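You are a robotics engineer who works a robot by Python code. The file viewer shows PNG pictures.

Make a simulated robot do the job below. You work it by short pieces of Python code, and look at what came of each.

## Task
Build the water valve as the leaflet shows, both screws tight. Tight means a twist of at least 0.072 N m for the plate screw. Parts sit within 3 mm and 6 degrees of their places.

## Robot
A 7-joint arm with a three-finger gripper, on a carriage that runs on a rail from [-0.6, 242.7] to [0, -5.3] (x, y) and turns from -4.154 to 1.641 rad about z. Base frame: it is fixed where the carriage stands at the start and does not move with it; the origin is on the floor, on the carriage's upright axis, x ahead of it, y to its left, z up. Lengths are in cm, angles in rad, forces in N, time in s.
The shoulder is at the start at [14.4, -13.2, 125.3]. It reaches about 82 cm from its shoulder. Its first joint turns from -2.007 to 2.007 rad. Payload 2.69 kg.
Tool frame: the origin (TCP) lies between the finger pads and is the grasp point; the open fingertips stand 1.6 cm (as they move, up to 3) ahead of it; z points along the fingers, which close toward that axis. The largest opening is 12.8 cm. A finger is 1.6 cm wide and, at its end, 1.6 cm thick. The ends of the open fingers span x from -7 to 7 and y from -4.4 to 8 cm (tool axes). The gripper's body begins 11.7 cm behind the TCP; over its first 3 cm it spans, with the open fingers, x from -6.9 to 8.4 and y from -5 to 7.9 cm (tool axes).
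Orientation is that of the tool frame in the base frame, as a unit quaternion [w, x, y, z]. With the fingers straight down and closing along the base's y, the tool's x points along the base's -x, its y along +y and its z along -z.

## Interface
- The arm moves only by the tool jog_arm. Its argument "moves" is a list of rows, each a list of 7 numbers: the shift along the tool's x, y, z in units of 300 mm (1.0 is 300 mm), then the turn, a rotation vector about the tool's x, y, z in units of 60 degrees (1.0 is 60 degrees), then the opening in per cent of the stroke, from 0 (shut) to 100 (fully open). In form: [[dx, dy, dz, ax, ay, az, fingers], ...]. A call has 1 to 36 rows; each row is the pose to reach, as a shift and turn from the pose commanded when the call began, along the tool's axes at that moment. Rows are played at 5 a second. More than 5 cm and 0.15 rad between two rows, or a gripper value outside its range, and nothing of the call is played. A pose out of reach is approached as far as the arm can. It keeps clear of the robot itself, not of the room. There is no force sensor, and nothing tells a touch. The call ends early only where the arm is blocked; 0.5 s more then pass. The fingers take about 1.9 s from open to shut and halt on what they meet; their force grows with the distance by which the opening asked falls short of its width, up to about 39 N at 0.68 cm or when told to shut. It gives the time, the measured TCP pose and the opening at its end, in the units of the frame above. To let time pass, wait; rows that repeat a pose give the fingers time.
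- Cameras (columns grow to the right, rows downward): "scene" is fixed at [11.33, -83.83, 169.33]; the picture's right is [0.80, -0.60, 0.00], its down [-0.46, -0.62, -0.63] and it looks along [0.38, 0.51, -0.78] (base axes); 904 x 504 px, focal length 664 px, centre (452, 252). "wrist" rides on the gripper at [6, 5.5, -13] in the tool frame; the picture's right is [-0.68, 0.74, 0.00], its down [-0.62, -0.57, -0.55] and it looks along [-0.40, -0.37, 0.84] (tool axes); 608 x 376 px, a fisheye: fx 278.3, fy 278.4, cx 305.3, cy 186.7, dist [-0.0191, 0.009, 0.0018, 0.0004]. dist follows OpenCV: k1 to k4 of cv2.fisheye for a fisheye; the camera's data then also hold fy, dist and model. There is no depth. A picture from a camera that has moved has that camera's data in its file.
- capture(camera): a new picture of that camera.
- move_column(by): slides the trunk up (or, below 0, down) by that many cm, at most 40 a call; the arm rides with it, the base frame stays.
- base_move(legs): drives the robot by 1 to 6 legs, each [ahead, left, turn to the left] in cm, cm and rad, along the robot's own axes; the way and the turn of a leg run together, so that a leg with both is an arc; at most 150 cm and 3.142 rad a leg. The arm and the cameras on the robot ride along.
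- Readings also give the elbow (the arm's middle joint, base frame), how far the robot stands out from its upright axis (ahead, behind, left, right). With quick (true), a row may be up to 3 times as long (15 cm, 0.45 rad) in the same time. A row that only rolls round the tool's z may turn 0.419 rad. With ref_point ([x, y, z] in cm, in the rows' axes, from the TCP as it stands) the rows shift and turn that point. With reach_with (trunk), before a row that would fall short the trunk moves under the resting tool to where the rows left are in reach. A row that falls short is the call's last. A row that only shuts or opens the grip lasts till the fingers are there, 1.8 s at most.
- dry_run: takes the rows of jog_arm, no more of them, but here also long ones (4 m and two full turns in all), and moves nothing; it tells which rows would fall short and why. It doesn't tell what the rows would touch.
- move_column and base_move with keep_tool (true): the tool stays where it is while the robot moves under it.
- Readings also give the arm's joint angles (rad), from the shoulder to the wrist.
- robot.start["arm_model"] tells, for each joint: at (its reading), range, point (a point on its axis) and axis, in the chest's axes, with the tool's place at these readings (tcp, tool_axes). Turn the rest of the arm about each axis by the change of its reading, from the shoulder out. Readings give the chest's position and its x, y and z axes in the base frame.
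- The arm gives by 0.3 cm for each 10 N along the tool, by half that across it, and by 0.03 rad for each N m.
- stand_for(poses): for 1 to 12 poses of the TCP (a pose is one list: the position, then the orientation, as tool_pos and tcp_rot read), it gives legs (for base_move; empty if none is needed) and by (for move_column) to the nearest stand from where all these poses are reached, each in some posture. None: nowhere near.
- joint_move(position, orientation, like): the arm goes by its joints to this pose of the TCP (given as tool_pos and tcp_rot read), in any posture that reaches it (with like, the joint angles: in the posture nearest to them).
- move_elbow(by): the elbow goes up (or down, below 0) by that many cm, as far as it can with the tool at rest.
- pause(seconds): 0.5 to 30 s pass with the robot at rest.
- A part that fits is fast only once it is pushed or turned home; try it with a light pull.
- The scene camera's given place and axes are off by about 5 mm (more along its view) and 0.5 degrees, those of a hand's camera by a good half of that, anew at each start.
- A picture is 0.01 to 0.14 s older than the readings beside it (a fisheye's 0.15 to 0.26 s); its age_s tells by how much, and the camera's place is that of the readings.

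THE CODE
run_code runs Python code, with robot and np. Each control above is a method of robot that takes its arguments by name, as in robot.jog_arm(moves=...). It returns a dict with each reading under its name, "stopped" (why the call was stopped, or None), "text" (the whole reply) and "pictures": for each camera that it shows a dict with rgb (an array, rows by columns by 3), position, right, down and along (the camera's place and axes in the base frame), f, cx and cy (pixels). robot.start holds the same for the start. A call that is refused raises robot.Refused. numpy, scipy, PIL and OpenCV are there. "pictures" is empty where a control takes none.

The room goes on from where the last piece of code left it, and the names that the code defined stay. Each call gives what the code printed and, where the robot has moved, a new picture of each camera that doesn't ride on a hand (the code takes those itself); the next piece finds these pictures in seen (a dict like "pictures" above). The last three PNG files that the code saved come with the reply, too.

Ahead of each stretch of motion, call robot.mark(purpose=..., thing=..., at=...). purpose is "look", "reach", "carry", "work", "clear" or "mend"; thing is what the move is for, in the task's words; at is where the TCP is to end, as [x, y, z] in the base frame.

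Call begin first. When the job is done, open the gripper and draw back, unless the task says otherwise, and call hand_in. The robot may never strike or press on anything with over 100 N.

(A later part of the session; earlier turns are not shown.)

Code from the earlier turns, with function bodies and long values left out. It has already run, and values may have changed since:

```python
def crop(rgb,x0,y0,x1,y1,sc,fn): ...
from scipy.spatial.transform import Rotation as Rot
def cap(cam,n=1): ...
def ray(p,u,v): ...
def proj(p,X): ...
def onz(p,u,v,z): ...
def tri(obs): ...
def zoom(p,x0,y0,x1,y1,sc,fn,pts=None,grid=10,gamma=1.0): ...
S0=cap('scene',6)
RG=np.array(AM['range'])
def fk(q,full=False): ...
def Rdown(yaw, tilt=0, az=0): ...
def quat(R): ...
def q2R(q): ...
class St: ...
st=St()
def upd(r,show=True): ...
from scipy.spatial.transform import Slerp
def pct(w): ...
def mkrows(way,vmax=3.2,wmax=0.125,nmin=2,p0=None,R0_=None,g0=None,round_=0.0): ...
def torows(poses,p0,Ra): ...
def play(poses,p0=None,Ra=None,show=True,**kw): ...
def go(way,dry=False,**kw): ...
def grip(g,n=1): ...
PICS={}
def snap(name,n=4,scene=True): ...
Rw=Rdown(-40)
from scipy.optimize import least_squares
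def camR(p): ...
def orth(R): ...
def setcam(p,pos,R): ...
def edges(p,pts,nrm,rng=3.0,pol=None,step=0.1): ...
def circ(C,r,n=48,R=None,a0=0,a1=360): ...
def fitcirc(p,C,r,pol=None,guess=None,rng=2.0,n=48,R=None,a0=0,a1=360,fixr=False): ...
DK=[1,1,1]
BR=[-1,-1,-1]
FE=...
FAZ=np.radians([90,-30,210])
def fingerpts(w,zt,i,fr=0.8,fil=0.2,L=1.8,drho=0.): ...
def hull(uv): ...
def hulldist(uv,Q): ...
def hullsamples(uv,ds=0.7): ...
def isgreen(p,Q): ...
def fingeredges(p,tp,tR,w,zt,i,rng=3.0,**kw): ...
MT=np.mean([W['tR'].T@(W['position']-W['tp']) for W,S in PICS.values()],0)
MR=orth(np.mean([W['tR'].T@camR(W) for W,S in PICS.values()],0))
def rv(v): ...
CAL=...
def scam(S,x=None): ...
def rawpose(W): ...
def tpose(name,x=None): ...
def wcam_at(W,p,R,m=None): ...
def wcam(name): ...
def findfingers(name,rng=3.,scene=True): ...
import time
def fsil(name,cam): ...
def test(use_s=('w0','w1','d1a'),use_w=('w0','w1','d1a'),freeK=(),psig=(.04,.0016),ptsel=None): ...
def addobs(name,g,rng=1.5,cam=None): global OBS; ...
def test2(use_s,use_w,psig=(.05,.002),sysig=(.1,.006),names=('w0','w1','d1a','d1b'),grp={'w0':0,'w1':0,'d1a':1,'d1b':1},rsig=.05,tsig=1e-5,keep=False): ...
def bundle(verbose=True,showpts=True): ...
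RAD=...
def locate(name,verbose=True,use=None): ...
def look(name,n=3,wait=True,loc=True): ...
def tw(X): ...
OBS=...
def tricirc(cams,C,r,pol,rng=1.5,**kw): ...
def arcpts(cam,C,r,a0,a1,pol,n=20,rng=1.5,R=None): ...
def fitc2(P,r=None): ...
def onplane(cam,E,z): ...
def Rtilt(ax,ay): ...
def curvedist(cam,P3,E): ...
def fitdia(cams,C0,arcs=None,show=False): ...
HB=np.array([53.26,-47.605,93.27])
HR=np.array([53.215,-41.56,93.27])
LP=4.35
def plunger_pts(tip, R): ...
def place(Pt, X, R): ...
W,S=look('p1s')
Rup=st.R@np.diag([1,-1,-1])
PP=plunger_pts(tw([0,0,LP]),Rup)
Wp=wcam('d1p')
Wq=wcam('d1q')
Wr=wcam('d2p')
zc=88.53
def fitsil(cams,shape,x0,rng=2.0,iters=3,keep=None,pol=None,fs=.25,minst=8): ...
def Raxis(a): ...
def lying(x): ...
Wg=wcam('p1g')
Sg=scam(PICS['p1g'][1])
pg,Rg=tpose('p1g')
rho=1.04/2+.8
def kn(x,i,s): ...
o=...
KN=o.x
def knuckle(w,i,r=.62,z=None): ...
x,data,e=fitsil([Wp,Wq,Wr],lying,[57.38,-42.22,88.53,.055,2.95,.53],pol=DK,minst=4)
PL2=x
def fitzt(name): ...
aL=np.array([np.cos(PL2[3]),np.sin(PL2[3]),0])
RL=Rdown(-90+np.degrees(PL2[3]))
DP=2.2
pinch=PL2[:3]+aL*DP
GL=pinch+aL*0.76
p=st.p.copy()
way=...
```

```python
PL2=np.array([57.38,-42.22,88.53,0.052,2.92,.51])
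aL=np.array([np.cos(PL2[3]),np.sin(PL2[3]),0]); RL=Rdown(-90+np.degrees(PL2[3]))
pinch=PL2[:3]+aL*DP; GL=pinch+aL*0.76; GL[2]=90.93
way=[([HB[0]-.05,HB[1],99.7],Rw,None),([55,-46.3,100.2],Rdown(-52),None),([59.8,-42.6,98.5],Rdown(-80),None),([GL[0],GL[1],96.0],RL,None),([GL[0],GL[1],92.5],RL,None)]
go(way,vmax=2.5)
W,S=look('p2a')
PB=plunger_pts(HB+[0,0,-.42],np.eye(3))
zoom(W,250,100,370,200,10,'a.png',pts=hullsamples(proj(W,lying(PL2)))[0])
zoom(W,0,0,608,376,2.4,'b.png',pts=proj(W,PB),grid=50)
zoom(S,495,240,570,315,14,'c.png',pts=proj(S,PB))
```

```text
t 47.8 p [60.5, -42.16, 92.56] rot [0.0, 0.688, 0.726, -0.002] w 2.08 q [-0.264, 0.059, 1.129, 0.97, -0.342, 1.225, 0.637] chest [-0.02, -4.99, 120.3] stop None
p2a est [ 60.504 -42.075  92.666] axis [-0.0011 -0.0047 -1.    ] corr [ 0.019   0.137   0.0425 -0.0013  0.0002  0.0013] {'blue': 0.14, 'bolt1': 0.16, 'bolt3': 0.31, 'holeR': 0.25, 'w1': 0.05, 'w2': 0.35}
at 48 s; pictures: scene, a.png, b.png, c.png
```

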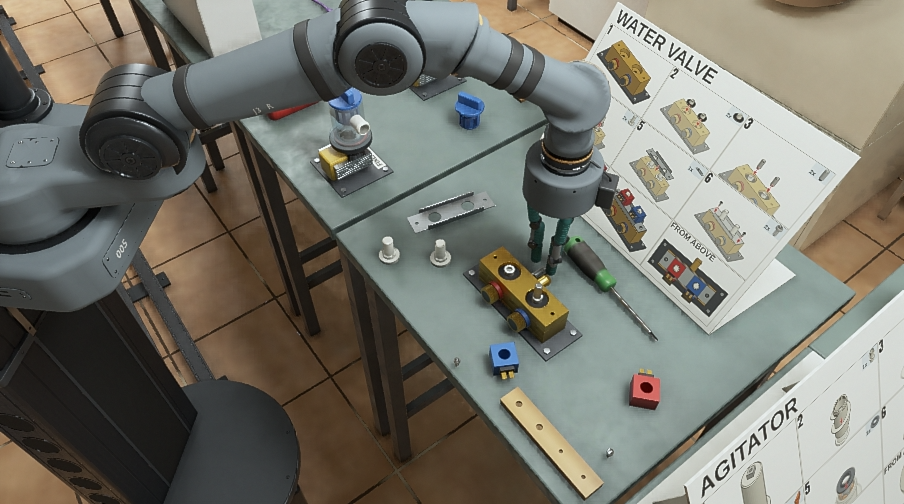

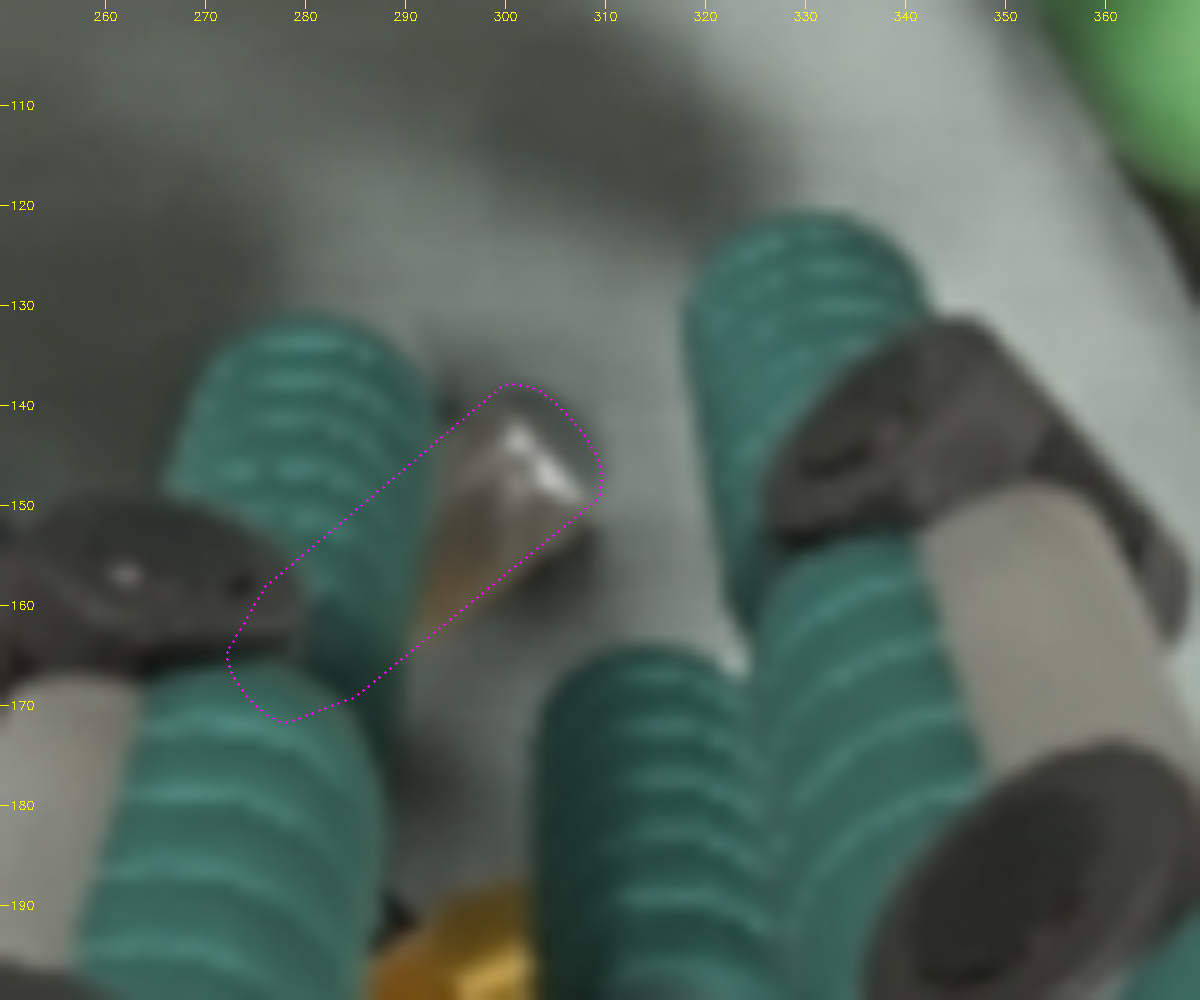

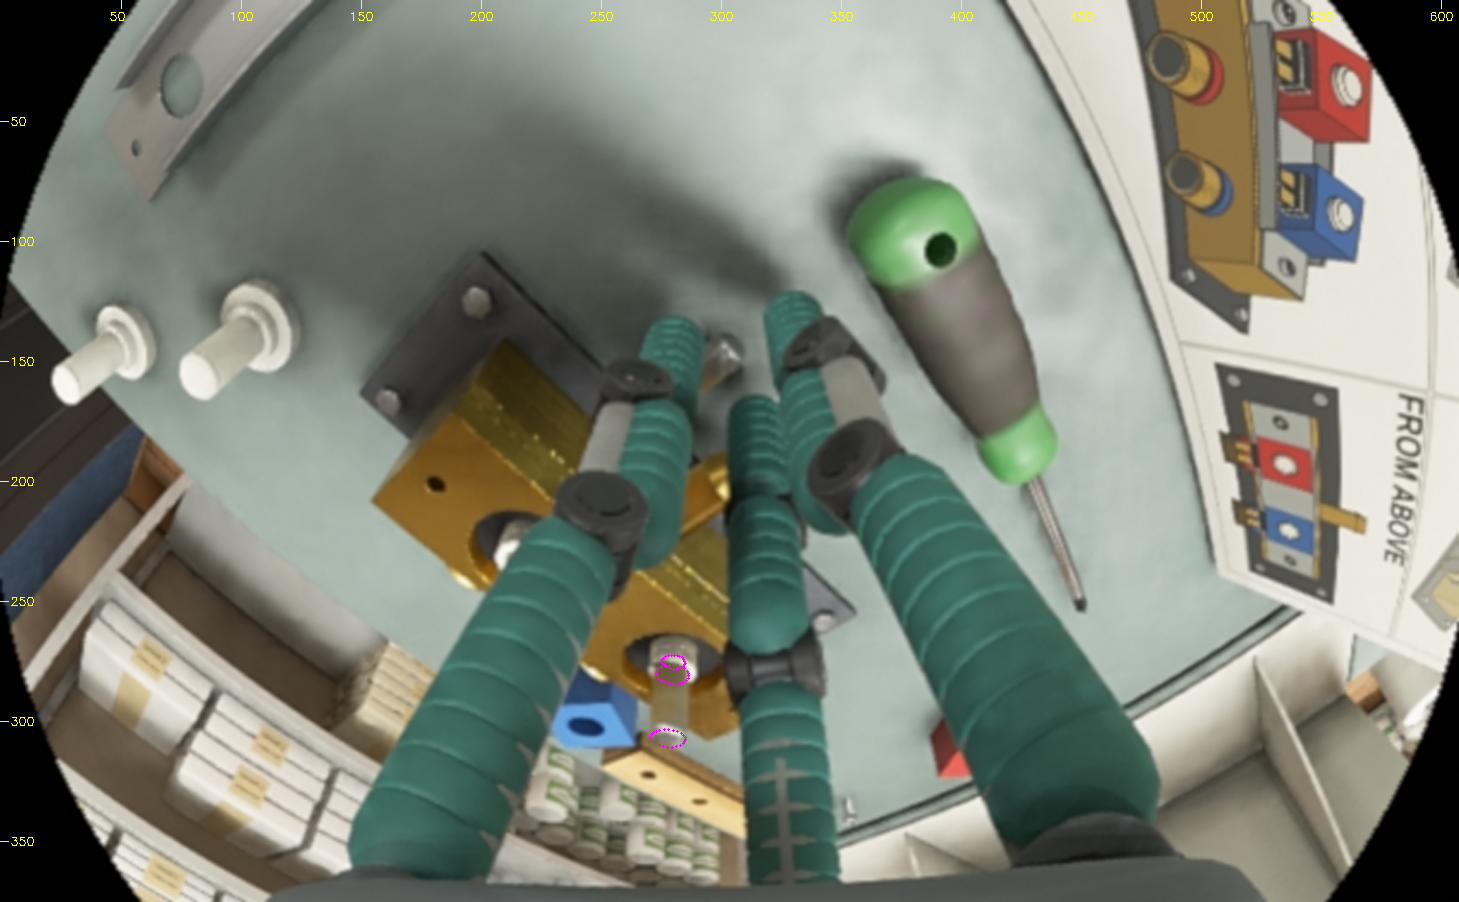

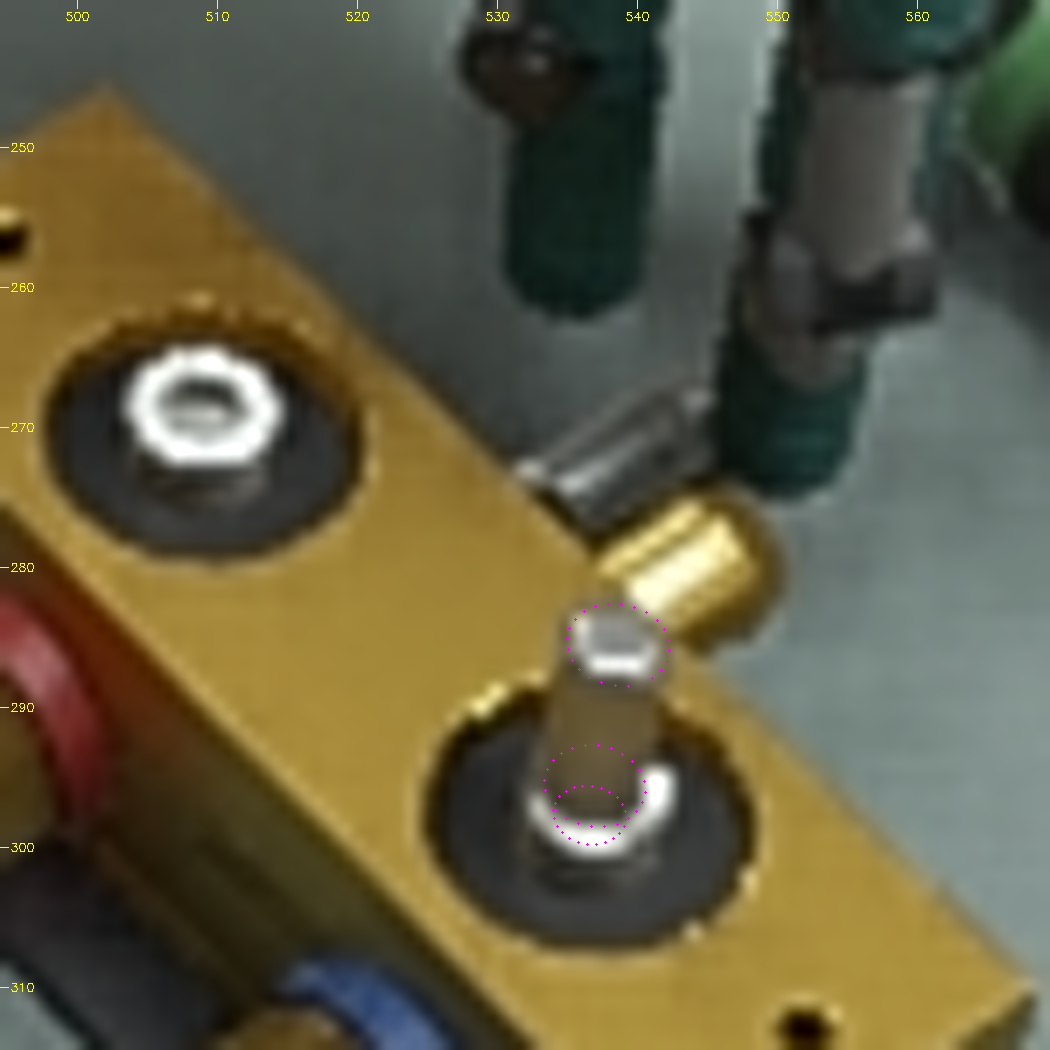

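```python
G=GL+[0.04,0,0.0]
go([([G[0],G[1],91.9],RL,None),(G,RL,None)],vmax=.9)
print(st.p)
r=robot.jog_arm(moves=[[0,0,0,0,0,0,pct(0.8)]]); st.g=pct(0.8); upd(r)
W,S=look('p2g'); print(st.w)
zoom(W,250,110,370,210,10,'a.png',pts=hullsamples(proj(W,lying(PL2)))[0],gamma=.7)
zoom(S,515,240,570,295,16,'c.png',pts=hullsamples(proj(S,lying(PL2)))[0],gamma=.7)
```

```text
t 49.6 p [60.28, -42.02, 90.94] rot [0.0, 0.688, 0.726, 0.003] w 2.08 q [-0.262, 0.065, 1.157, 0.988, -0.312, 1.169, 0.642] chest [-0.03, -4.98, 120.3] stop None
[ 60.28 -42.02  90.94]
t 54.7 p [60.28, -42.02, 90.96] rot [0.0, 0.688, 0.726, 0.003] w 1.32 q [-0.262, 0.065, 1.155, 0.99, -0.312, 1.169, 0.642] chest [-0.02, -4.99, 120.3] stop None
p2g est [ 60.361 -42.043  91.006] axis [ 0.0052  0.0047 -1.    ] corr [ 0.0768  0.0059  0.0114 -0.0006 -0.0012 -0.0007] {'blue': 0.21, 'bolt1': 0.38, 'bolt3': 0.17, 'bolt4': 0.4, 'holeR': 0.18, 'tube2': 0.41, 'w1': 0.21, 'w2': 0.13}
1.32
at 55 s; pictures: scene, a.png, c.png
```

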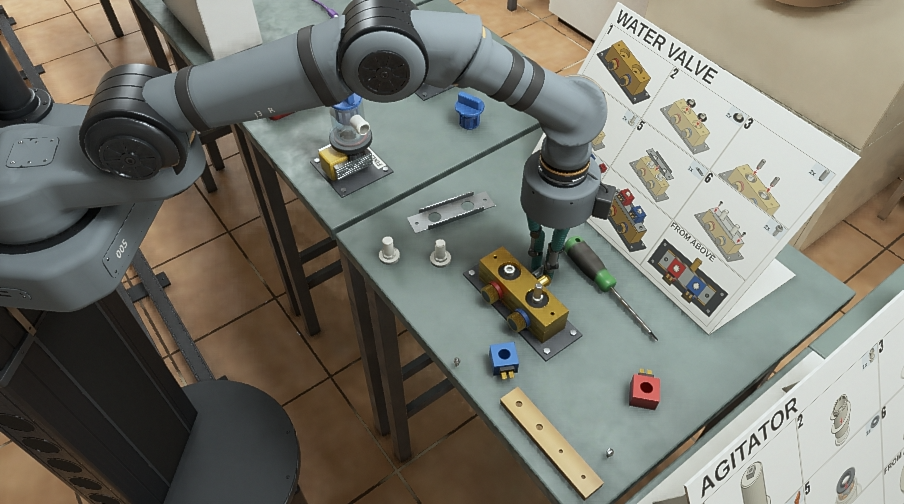

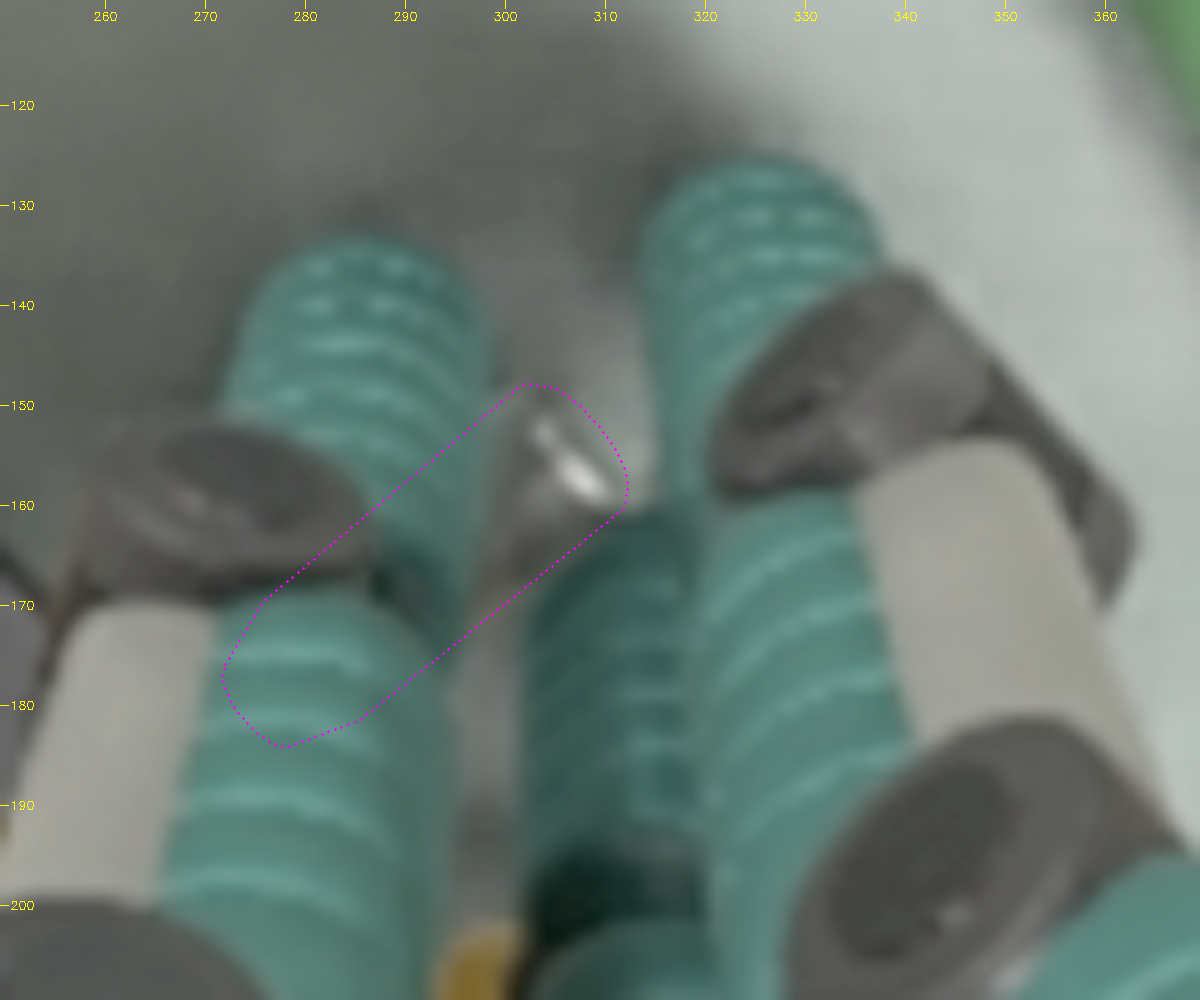

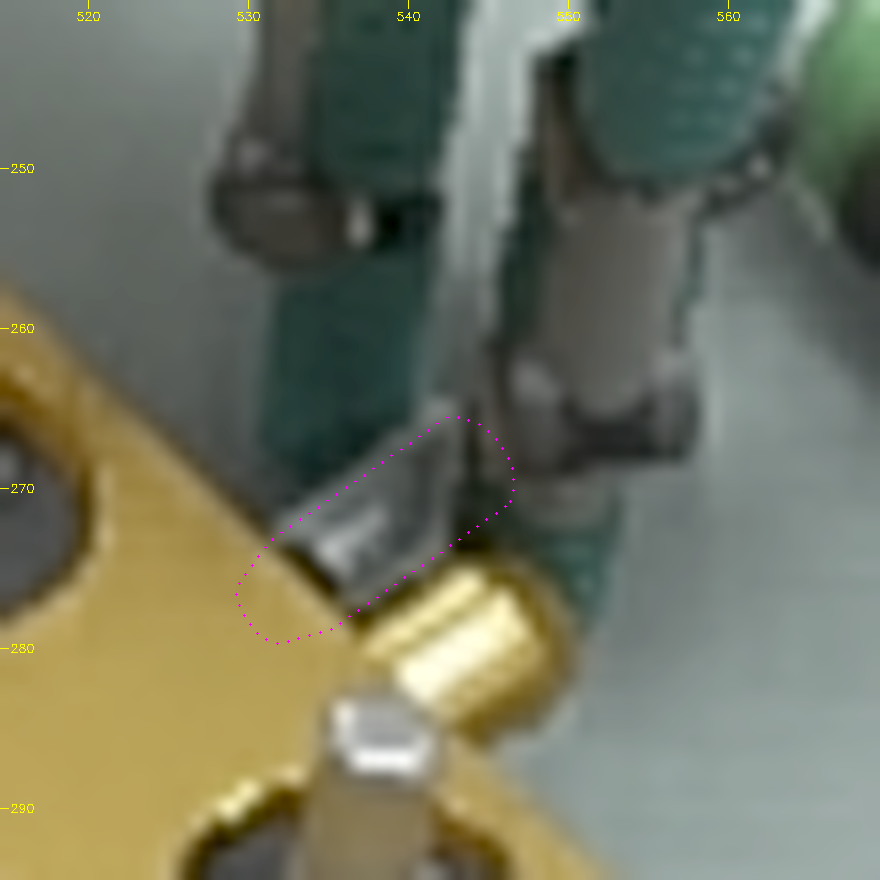

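```python
TIP2=st.R.T@(PL2[:3]-st.p); AX2=st.R.T@aL; print('tip in tool',TIP2,AX2)
sc0=scam(S0)
for k,(u,v,z) in {'pumpbase1':(311,163,88.2),'pumpbase2':(341,195,88.2),'pumpbase3':(392,173,88.2),'cap':(469,112,90),'ring':(530,91,88.5),'other':(430,78,88.2),'leafA':(526,165,88),'leafB':(709.5,334,88),'tabC':(336,234,88),'tabE':(556,503,88)}.items(): print(k,onz(sc0,u,v,z).round(1))
w0=wcam('w0'); print('pump top',tri([(sc0,344,90),(w0,553,77)]),'leaf top R',tri([(sc0,860,157),(wcam('w1'),388,372)]))
def Rflat(phi,pitch=0):
    a=np.radians(phi); z=np.array([np.cos(a),np.sin(a),0]); y=np.array([0,0,1.]); R=np.c_[np.cross(y,z),y,z]; return R@rv([np.radians(pitch),0,0])
def chest(): return np.array(st.r['chest position']),np.array(st.r['chest axes']).T
def ikstep(q,p,R,ch,CA,it=30,qn=None):
    q=q.copy()
    for i in range(it):
        pp,RR,pts,axs=fk(q,True); e=np.r_[CA.T@(p-ch)-pp,20*Rot.from_matrix(CA.T@R@RR.T).as_rotvec()]
        J=np.vstack([np.cross(axs,pp-pts).T,20*axs.T]); dq=J.T@np.linalg.solve(J@J.T+0.5*np.eye(6),e)
        q=np.clip(q+dq*min(1,.15/max(np.abs(dq).max(),1e-9)),RG[:,0],RG[:,1])
        if np.linalg.norm(e)<.01: break
    return q,np.linalg.norm(e)
def simpath(poses,q=None,dz=0,every=4):
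    ch,CA=chest(); ch=ch+[0,0,dz]; q=st.q.copy() if q is None else q; worst=0
    for i,(p,R,g) in enumerate(poses):
        q,e=ikstep(q,p,R,ch,CA); worst=max(worst,e)
        if every and (i%every==0 or i==len(poses)-1):
            pp,RR,pts,axs=fk(q,True); print(i,q.round(2),round(e,2),'elbow',(ch+CA@pts[3]).round(0),'wrist',(ch+CA@pts[5]).round(0))
    return q,worst
for phi in [-10,-85]:
    RF=Rflat(phi); Pf=place(TIP2,HR+[0,0,.7],RF)
    way=[([st.p[0]+.3,st.p[1]+.1,99.5],st.R,None),(Pf+[0,0,4.5],RF,None),(Pf,RF,None)]
    print(phi,Pf); simpath(mkrows(way)); go(way,dry=True)
```

```text
tip in tool [-0.02531823 -2.9998043   2.45926552] [-0.00244959  0.999982    0.00547702]
pumpbase1 [43.1  0.3 88.2]
pumpbase2 [43.3 -9.6 88.2]
pumpbase3 [ 53.2 -10.3  88.2]
cap [72.6 -6.9 90. ]
ring [87.2 -7.4 88.5]
other [74.2  8.  88.2]
leafA [ 73.3 -22.5  88. ]
leafB [ 71.6 -64.8  88. ]
tabC [ 38.3 -16.5  88. ]
tabE [ 37.9 -69.5  88. ]
pump top (array([ 48.99254818,  -4.80112917, 103.89225571]), [0.325, 0.325]) leaf top R (array([ 88.93156843, -65.39578796, 110.14953915]), [2.042, 2.042])
-10 [ 50.79749271 -41.10801943  96.9698043 ]
0 [-0.26  0.06  1.14  0.98 -0.32  1.19  0.64] 0.01 elbow [ 42. -31. 129.] wrist [ 60. -42. 120.]
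4 [-0.26  0.11  0.82  1.34 -0.15  0.99  0.6 ] 0.0 elbow [ 38. -30. 137.] wrist [ 55. -42. 127.]
8 [-0.13  0.15  0.58  2.14  1.72  0.47 -1.05] 0.0 elbow [ 31. -31. 142.] wrist [ 40. -40. 123.]
12 [-0.17  0.51  0.87  2.47  1.82  1.49 -2.21] 0.0 elbow [ 29. -39. 136.] wrist [ 28. -38. 113.]
16 [-0.24  0.81  1.39  2.28  1.15  2.23 -2.85] 0.0 elbow [ 25. -45. 122.] wrist [ 23. -36. 100.]
18 [-0.24  0.8   1.5   2.17  1.15  2.23 -2.85] 0.0 elbow [ 25. -45. 119.] wrist [ 23. -36.  97.]
19 rows; every row is in reach
-85 [ 53.02588277 -39.1078861   96.9698043 ]
0 [-0.26  0.06  1.14  0.98 -0.32  1.19  0.64] 0.01 elbow [ 42. -31. 129.] wrist [ 60. -42. 120.]
4 [-0.31  0.11  0.84  1.29 -0.3   1.03  0.8 ] 0.0 elbow [ 39. -28. 137.] wrist [ 57. -39. 127.]
8 [-0.89  0.8   0.67  1.83 -0.79  0.2   1.88] 0.0 elbow [ 36. -20. 141.] wrist [ 49. -30. 124.]
12 [-1.95  1.99  1.06  1.27 -1.84  0.41  3.  ] 9.73 elbow [ 29. -13. 131.] wrist [ 43. -27. 118.]
16 [-1.95  2.13  1.09  1.47 -2.24  0.92  3.  ] 29.59 elbow [ 26. -16. 130.] wrist [ 36. -29. 113.]
20 [-1.95  2.07  1.35  1.2  -2.2   1.39  3.  ] 33.95 elbow [ 29. -16. 123.] wrist [ 39. -28. 106.]
22 [-1.95  2.09  1.41  1.19 -2.19  1.37  3.  ] 35.61 elbow [ 28. -17. 121.] wrist [ 38. -28. 103.]
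23 rows; every row is in reach
at 55 s; pictures: scene
```

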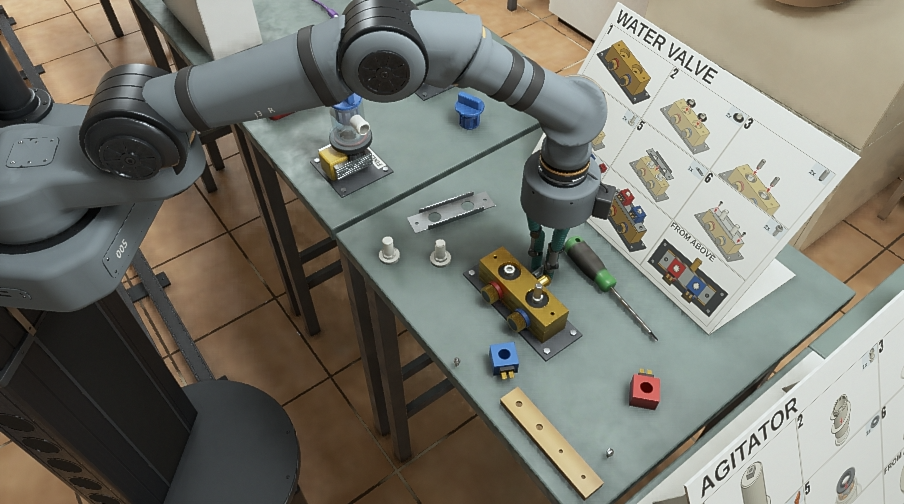

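```python
robot.mark(purpose='carry',thing='lying plunger',at=[50.8,-41.3,95.9])
go([([st.p[0]+.15,st.p[1]+.1,94],st.R,None),([st.p[0]+.1,st.p[1]+.2,100.5],st.R,None)],vmax=2.2)
W,S=look('p2l'); print(st.w)
def inhand(tip,ax):
    R=Raxis(ax); return np.vstack([circ(tip,.35,24,R),circ(tip+ax*.52,.35,24,R),circ(tip+ax*.52,.51,24,R),circ(tip+ax*2.9,.51,24,R)])
PP=tw(inhand(TIP2,AX2)); c=proj(S,tw(TIP2+AX2*1.5))
zoom(W,250,110,370,210,10,'a.png',pts=hullsamples(proj(W,PP))[0])
zoom(S,c[0]-25,c[1]-25,c[0]+25,c[1]+20,20,'b.png',pts=hullsamples(proj(S,PP))[0])
```

```text
t 57.1 p [60.32, -41.9, 100.42] rot [0.0, 0.688, 0.726, 0.003] w 1.32 q [-0.244, 0.037, 0.998, 0.911, -0.414, 1.461, 0.553] chest [-0.02, -5.0, 120.3] stop None
p2l est [ 60.471 -41.83  100.418] axis [ 0.0042  0.0041 -1.    ] corr [ 0.057   0.0935  0.0275 -0.0005 -0.0006  0.0009] {'bolt1': 0.08, 'bolt3': 0.05, 'holeR': 0.13, 'tube2': 0.22, 'w1': 0.07, 'w2': 0.25}
1.32
at 58 s; pictures: scene, a.png, b.png
```

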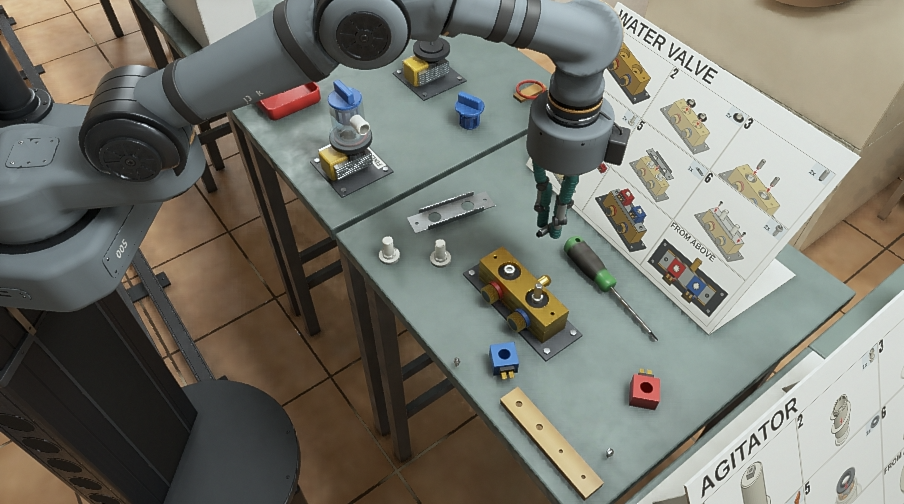

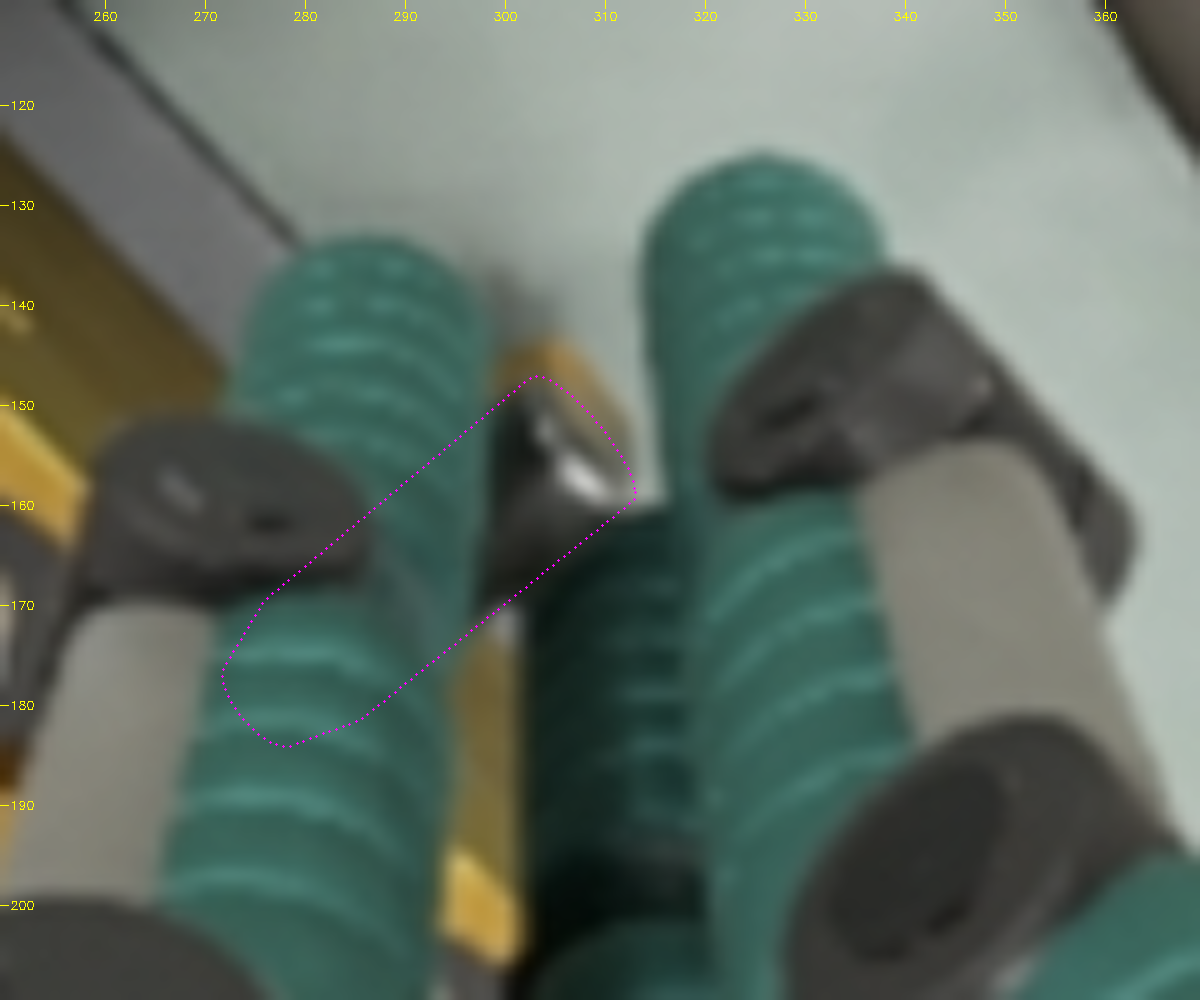

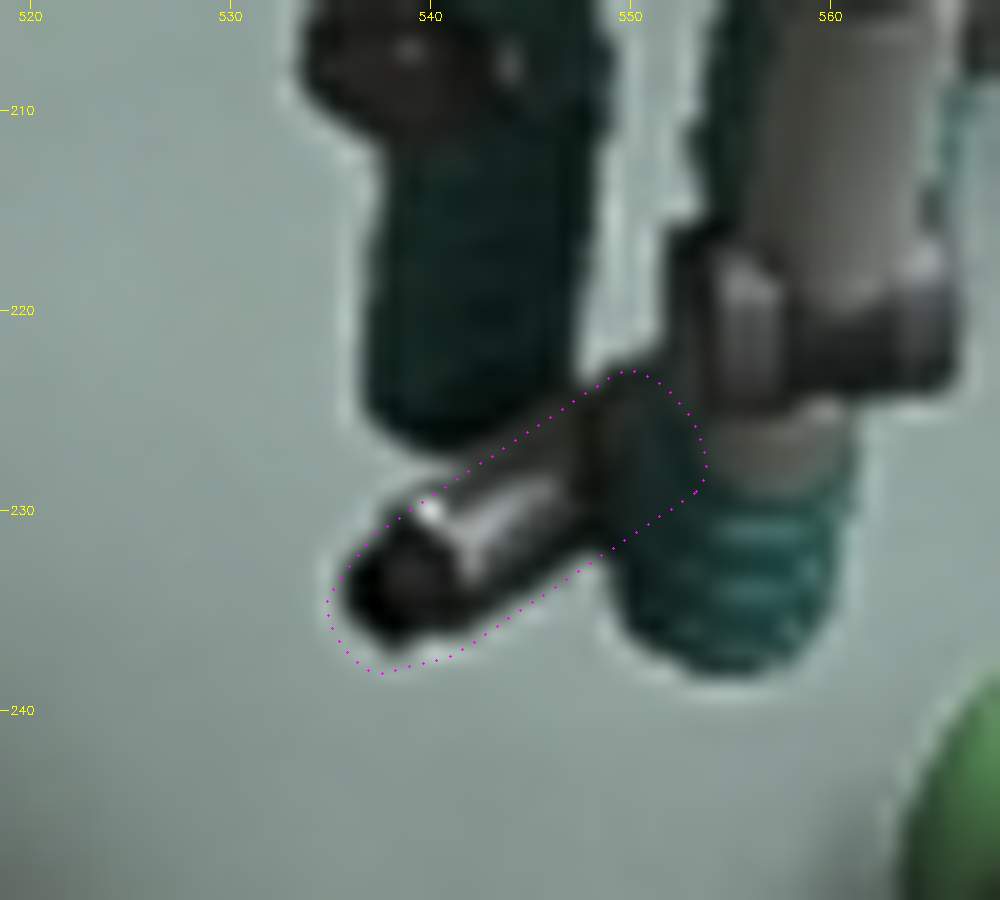

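```python
def ztw(w): return float(np.interp(w,[0,1.04,1.4,2.0,2.6,3.6,5,12.8],[2.62,2.78,2.825,2.90,2.95,3.0,3.0,1.6]))
def addsnap(n,fing=True):
    global OBS
    OBS=[o for o in OBS if o[0]!=n]+[(n,k,c) for k,c in PICS[n][0]['found'].items()]
    CAL['zt'][n]=ztw(PICS[n][0]['w'])
    if fing: findfingers(n,2)
for n in ['d2p','p1a','p1g','p1p','p2a','p2g','p2l']: addsnap(n,n in('p1a','p2a','p2l'))
MT_old=MT.copy(); MR_old=MR.copy()
allT=np.array([W_['tR'].T@(W_['position']-W_['tp']) for W_,S_ in PICS.values()]); print(allT.mean(0),allT.std(0),MT)
MT=allT.mean(0); MR=orth(np.mean([W_['tR'].T@camR(W_) for W_,S_ in PICS.values()],0))
CAL['m'][:3]+=MT_old-MT; CAL['m'][3:]=Rot.from_matrix(rv(CAL['m'][3:])@MR_old@MR.T).as_rotvec()
t0=time.time(); bundle(); print(time.time()-t0)
st.p,st.R=tpose('p2l'); W=wcam('p2l'); S=scam(PICS['p2l'][1])
def shp(x):
    ax=np.array([x[1],1,x[2]]); ax/=np.linalg.norm(ax); pin=np.array([0,-.74,2.47]); return tw(inhand(pin-ax*x[0],ax))
c=proj(S,tw(TIP2))
def keep(j,cam,E,N): return (E[:,0]<547.5)&((E[:,1]>229)&((N[:,1]>0)|(E[:,0]<541)))
for fix in (1,2):
    def f(y):
        x=np.zeros(3); x[0]=y[0]; x[3-fix]=y[1]; return shp(x)
    y,data,e=fitsil([S],f,[2.25,0],pol=DK,keep=keep); print('free',3-fix,y.round(3),e)
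zoom(S,c[0]-15,c[1]-30,c[0]+35,c[1]+15,20,'b.png',pts=np.vstack([hullsamples(proj(S,f(y)))[0],fsil('p2l','s')]))
```

```text
[  6.08260277   5.44233742 -12.93705908] [0.09322333 0.08564888 0.08424996] [  6.08407132   5.3939516  -12.94216621]
cost 226.7 pt rms px 0.113 finger rms [0.33, 0.3, 0.2, 0.2, 0.17, 0.24, 0.33, 0.29, 0.16, 0.28, 0.19, 0.21, 0.11, 0.11, 0.19, 0.18, 0.55, 0.24, 0.28, 0.14, 0.21, 0.43, 0.19, 0.19, 0.11, 0.15, 0.18, 0.17, 0.24, 0.24, 0.15, 0.16, 0.2, 0.26, 0.3, 0.21, 0.16, 0.18]
scene [ 0.2691 -0.0291 -0.6786  0.0045 -0.0024  0.0015] mount [-0.1757 -0.3575 -0.2905  0.0009 -0.0045 -0.0008] +- [0.0149 0.0159 0.045  0.0009 0.0008 0.0004] fing [0.774 0.215 0.005 0.766]
zt {'d1c': (2.59, 2.95, 0.033, -0.001), 'd2a': (2.35, 2.945, 0.032, -0.021), 'p1a': (2.0, 2.898, 0.032, 0.008), 'p2a': (2.08, 2.957, 0.032, -0.014), 'p2l': (1.32, 2.819, 0.032, 0.005), 'w0': (12.79, 1.6, 0.029, 0.012), 'w1': (12.79, 1.606, 0.029, 0.01)}
d1a [-0.2547  0.0255  0.3278  0.0033  0.0029  0.0136]
d1c [-0.0331  0.0222  0.0037 -0.     -0.0003 -0.0002]
d1g [-0.0399 -0.0632  0.0293 -0.001  -0.0004 -0.0009]
d1p [ 0.0152  0.0137 -0.0153 -0.      0.0001  0.0002]
d1q [-0.0096 -0.0274  0.0043 -0.0002  0.0016 -0.0005]
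d2a [-0.047  -0.0042 -0.0665 -0.0005  0.0015 -0.0007]
d2p [-0.0148  0.0037 -0.0178  0.0001 -0.0006  0.0008]
p1a [-0.0088  0.0219  0.0406 -0.0005  0.0014  0.0001]
p1g [ 0.0053  0.0371 -0.0163 -0.0004  0.0004  0.0013]
p1p [-0.0046 -0.0584  0.0062  0.0001  0.     -0.0001]
p2a [ 0.0189  0.0909  0.0822 -0.0016 -0.001   0.0003]
p2g [ 0.0496 -0.0464 -0.0098 -0.0008 -0.0002 -0.0011]
p2l [ 0.0474  0.0307  0.0276 -0.0005 -0.0003 -0.0001]
w0 [ 0.0132 -0.0119 -0.0596  0.0019 -0.0039 -0.0021]
w1 [ 0.0925 -0.0289 -0.0915 -0.0007 -0.0021 -0.002 ]
holeR [ 53.114 -38.503  92.925] [0.02 0.02 0.04]
holeB [ 53.127 -50.894  92.928] [0.02 0.02 0.04]
seatR [ 53.113 -41.694  91.96 ] [0.02 0.02 0.05]
seatB [ 53.127 -47.702  91.959] [0.02 0.02 0.05]
bolt1 [ 50.611 -36.204  88.783] [0.02 0.02 0.05]
bolt2 [ 50.634 -53.208  88.783] [0.03 0.03 0.05]
bolt3 [ 55.603 -36.199  88.79 ] [0.02 0.02 0.05]
bolt4 [ 55.635 -53.22   88.776] [0.02 0.03 0.05]
blue [ 44.787 -50.865  90.53 ] [0.02 0.02 0.05]
red [ 56.461 -65.801  90.528] [0.03 0.03 0.05]
d2hub [ 61.185 -37.187  89.244] [0.02 0.02 0.05]
d1hub [ 41.458 -43.406  89.245] [0.02 0.02 0.05]
d2 [ 61.185 -37.189  88.183] [0.02 0.02 0.05]
d1 [ 41.459 -43.401  88.184] [0.02 0.02 0.05]
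w1 [ 42.117 -57.225  89.253] [0.02 0.03 0.05]
w2 [ 42.122 -61.22   89.26 ] [0.02 0.03 0.05]
w3 [ 42.145 -65.231  89.257] [0.03 0.03 0.05]
w4 [ 42.151 -69.21   89.249] [0.03 0.04 0.05]
tube2 [ 48.659 -30.843  91.974] [0.02 0.02 0.05]
12.27350664138794
free 2 [2.131 0.073] 0.0920808213393037
free 1 [ 2.05  -0.043] 0.09307128402428137
at 58 s; pictures: b.png
```

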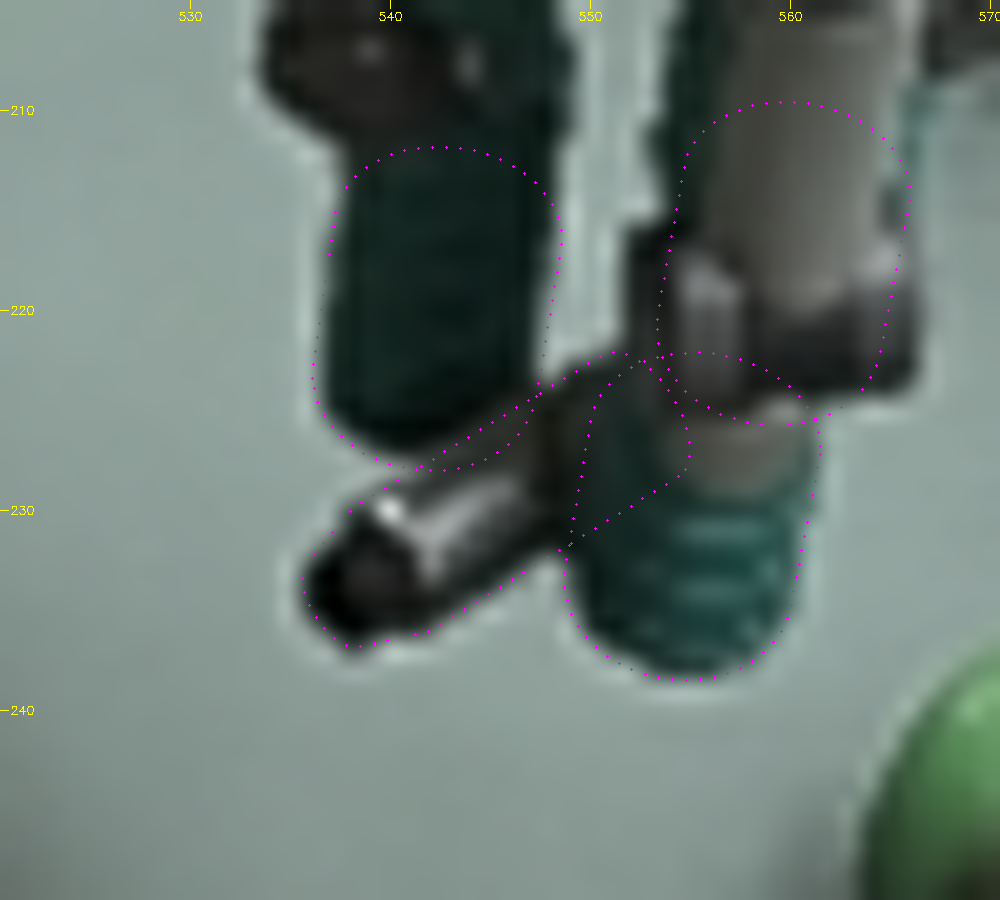

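```python
for nm in ['d1p','d1q','d2p','d2q','p1p','p1s']:
    cam=wcam(nm); t=np.array([57.33,-42.26,88.52]); a=np.array([np.cos(.05),np.sin(.05),0]); 
    s_=np.linspace(.8,2.5,18); A=t+s_[:,None]*a; v=cam['position']-A[9]; n=np.cross(a,v); n/=np.linalg.norm(n); n*=-np.sign(n[1])
    P=proj(cam,A+.51*n); N=proj(cam,A+.6*n)-P; N/=np.linalg.norm(N,axis=1)[:,None]
    off,stn=edges(cam,P,N,1.5,DK); E=P+off[:,None]*N; X=np.array([onz(cam,u,v_,88.52+.51*n[2]) for u,v_ in E])-.51*n
    k=stn>3; pf=np.polyfit(X[k,0]-57.33,X[k,1],1); print(nm,pf.round(3),k.sum())
def shp2(x):
    ax=np.array([x[1],1,x[2]]); ax/=np.linalg.norm(ax); pin=np.array([0,-.74,x[3]]); return tw(inhand(pin-ax*x[0],ax))
def keep(j,cam,E,N):
    if j==0: return (E[:,0]<547.5)&((E[:,1]>229)&((N[:,1]>0)|(E[:,0]<541)))
    return (E[:,0]>296.5)&(E[:,0]<300.5)&(E[:,1]>165)|((E[:,0]>298.5)&(E[:,0]<303)&(E[:,1]<153))
y,data,e=fitsil([S,W],shp2,[2.15,0,0,2.47],pol=DK,keep=keep,minst=4); print(y.round(3),e,[len(d) for d in data])
zoom(W,285,135,325,180,22,'a.png',pts=np.vstack([hullsamples(proj(W,shp2(y)))[0]]),gamma=.5)
Wg=wcam('p2g'); print(tpose('p2g')[0])
```

```text
d1p [  0.022 -42.316] 15
d1q [  0.039 -42.342] 14
d2p [  0.021 -42.296] 14
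d2q [  0.017 -42.268] 18
p1p [  0.02  -42.293] 16
p1s [  0.021 -42.256] 18
[ 2.119 -0.003  0.007  2.374] 0.174897965967613 [29, 14]
[ 60.30520458 -42.08238254  90.98221705]
at 58 s; pictures: a.png
```

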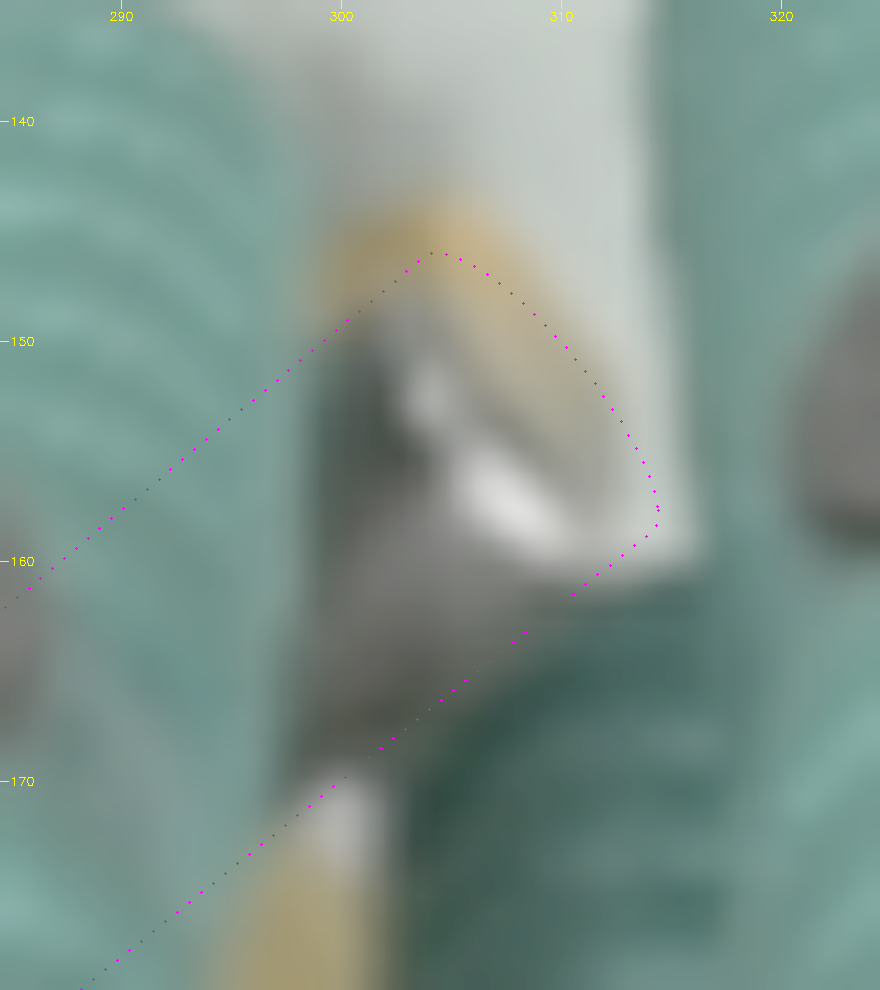

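```python
TIP2=np.array([0.05,-2.89,2.41]); AX2=np.array([-.02,1,.02]); AX2/=np.linalg.norm(AX2)
HR=tricirc([wcam('d2a'),wcam('p1a'),wcam('d2p'),wcam('p1s'),scam(PICS['p1a'][1])],HR-[.05,.04,.02],.75,BR)
FE['hubR']=(HR.copy(),.75,BR); CAL['pts']['hubR']=HR.copy(); RAD['hubR']=.75
RF=Rflat(-14); Pf=place(TIP2,HR+[0,0,1.0],RF)
Rmid=Slerp([0,1],Rot.from_matrix([st.R,RF]))(.6).as_matrix()
way=[([54.5,-41.4,101.8],Rmid,None),(Pf+[0,0,2.5],RF,None),(Pf,RF,None)]
go(way,dry=True); go(way,wmax=.11)
W,S=look('p2p'); print('tip',tw(TIP2),HR,st.w)
PP=tw(inhand(TIP2,AX2))
zoom(W,0,0,608,376,2.4,'a.png',pts=np.vstack([proj(W,PP),proj(W,circ(HR,.74))]),grid=50)
zoom(S,470,220,560,310,10,'b.png',pts=np.vstack([proj(S,PP),proj(S,circ(HR,.74))]))
```

```text
[181.64 219.6 ] 0.747 0.12
   [185.73 244.64] 0.765 0.11
   [321.6   50.67] 0.737 0.09
   [321.22  54.08] 0.742 0.1
   [509.04 268.59] 0.772 0.1
  -> [ 53.175 -41.584  93.256] [0.01, 0.005, 0.03, 0.038, 0.004]
16 rows; every row is in reach
t 61.8 p [50.86, -40.84, 96.99] rot [0.557, 0.558, 0.435, 0.435] w 1.32 q [-0.677, 1.349, 1.457, 2.033, 1.227, 2.103, -2.615] chest [0.0, -5.11, 120.52] stop None
p2p est [ 50.792 -40.995  97.096] axis [ 0.969  -0.2471 -0.0035] corr [-0.0012 -0.0647  0.0108  0.001   0.0006 -0.002 ] {'bolt1': 0.3, 'bolt3': 0.16, 'holeR': 0.1, 'tube2': 0.15}
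tip [ 53.13003162 -41.53801586  94.19785728] [ 53.17497391 -41.58376877  93.25588261] 1.32
at 62 s; pictures: scene, a.png, b.png
```

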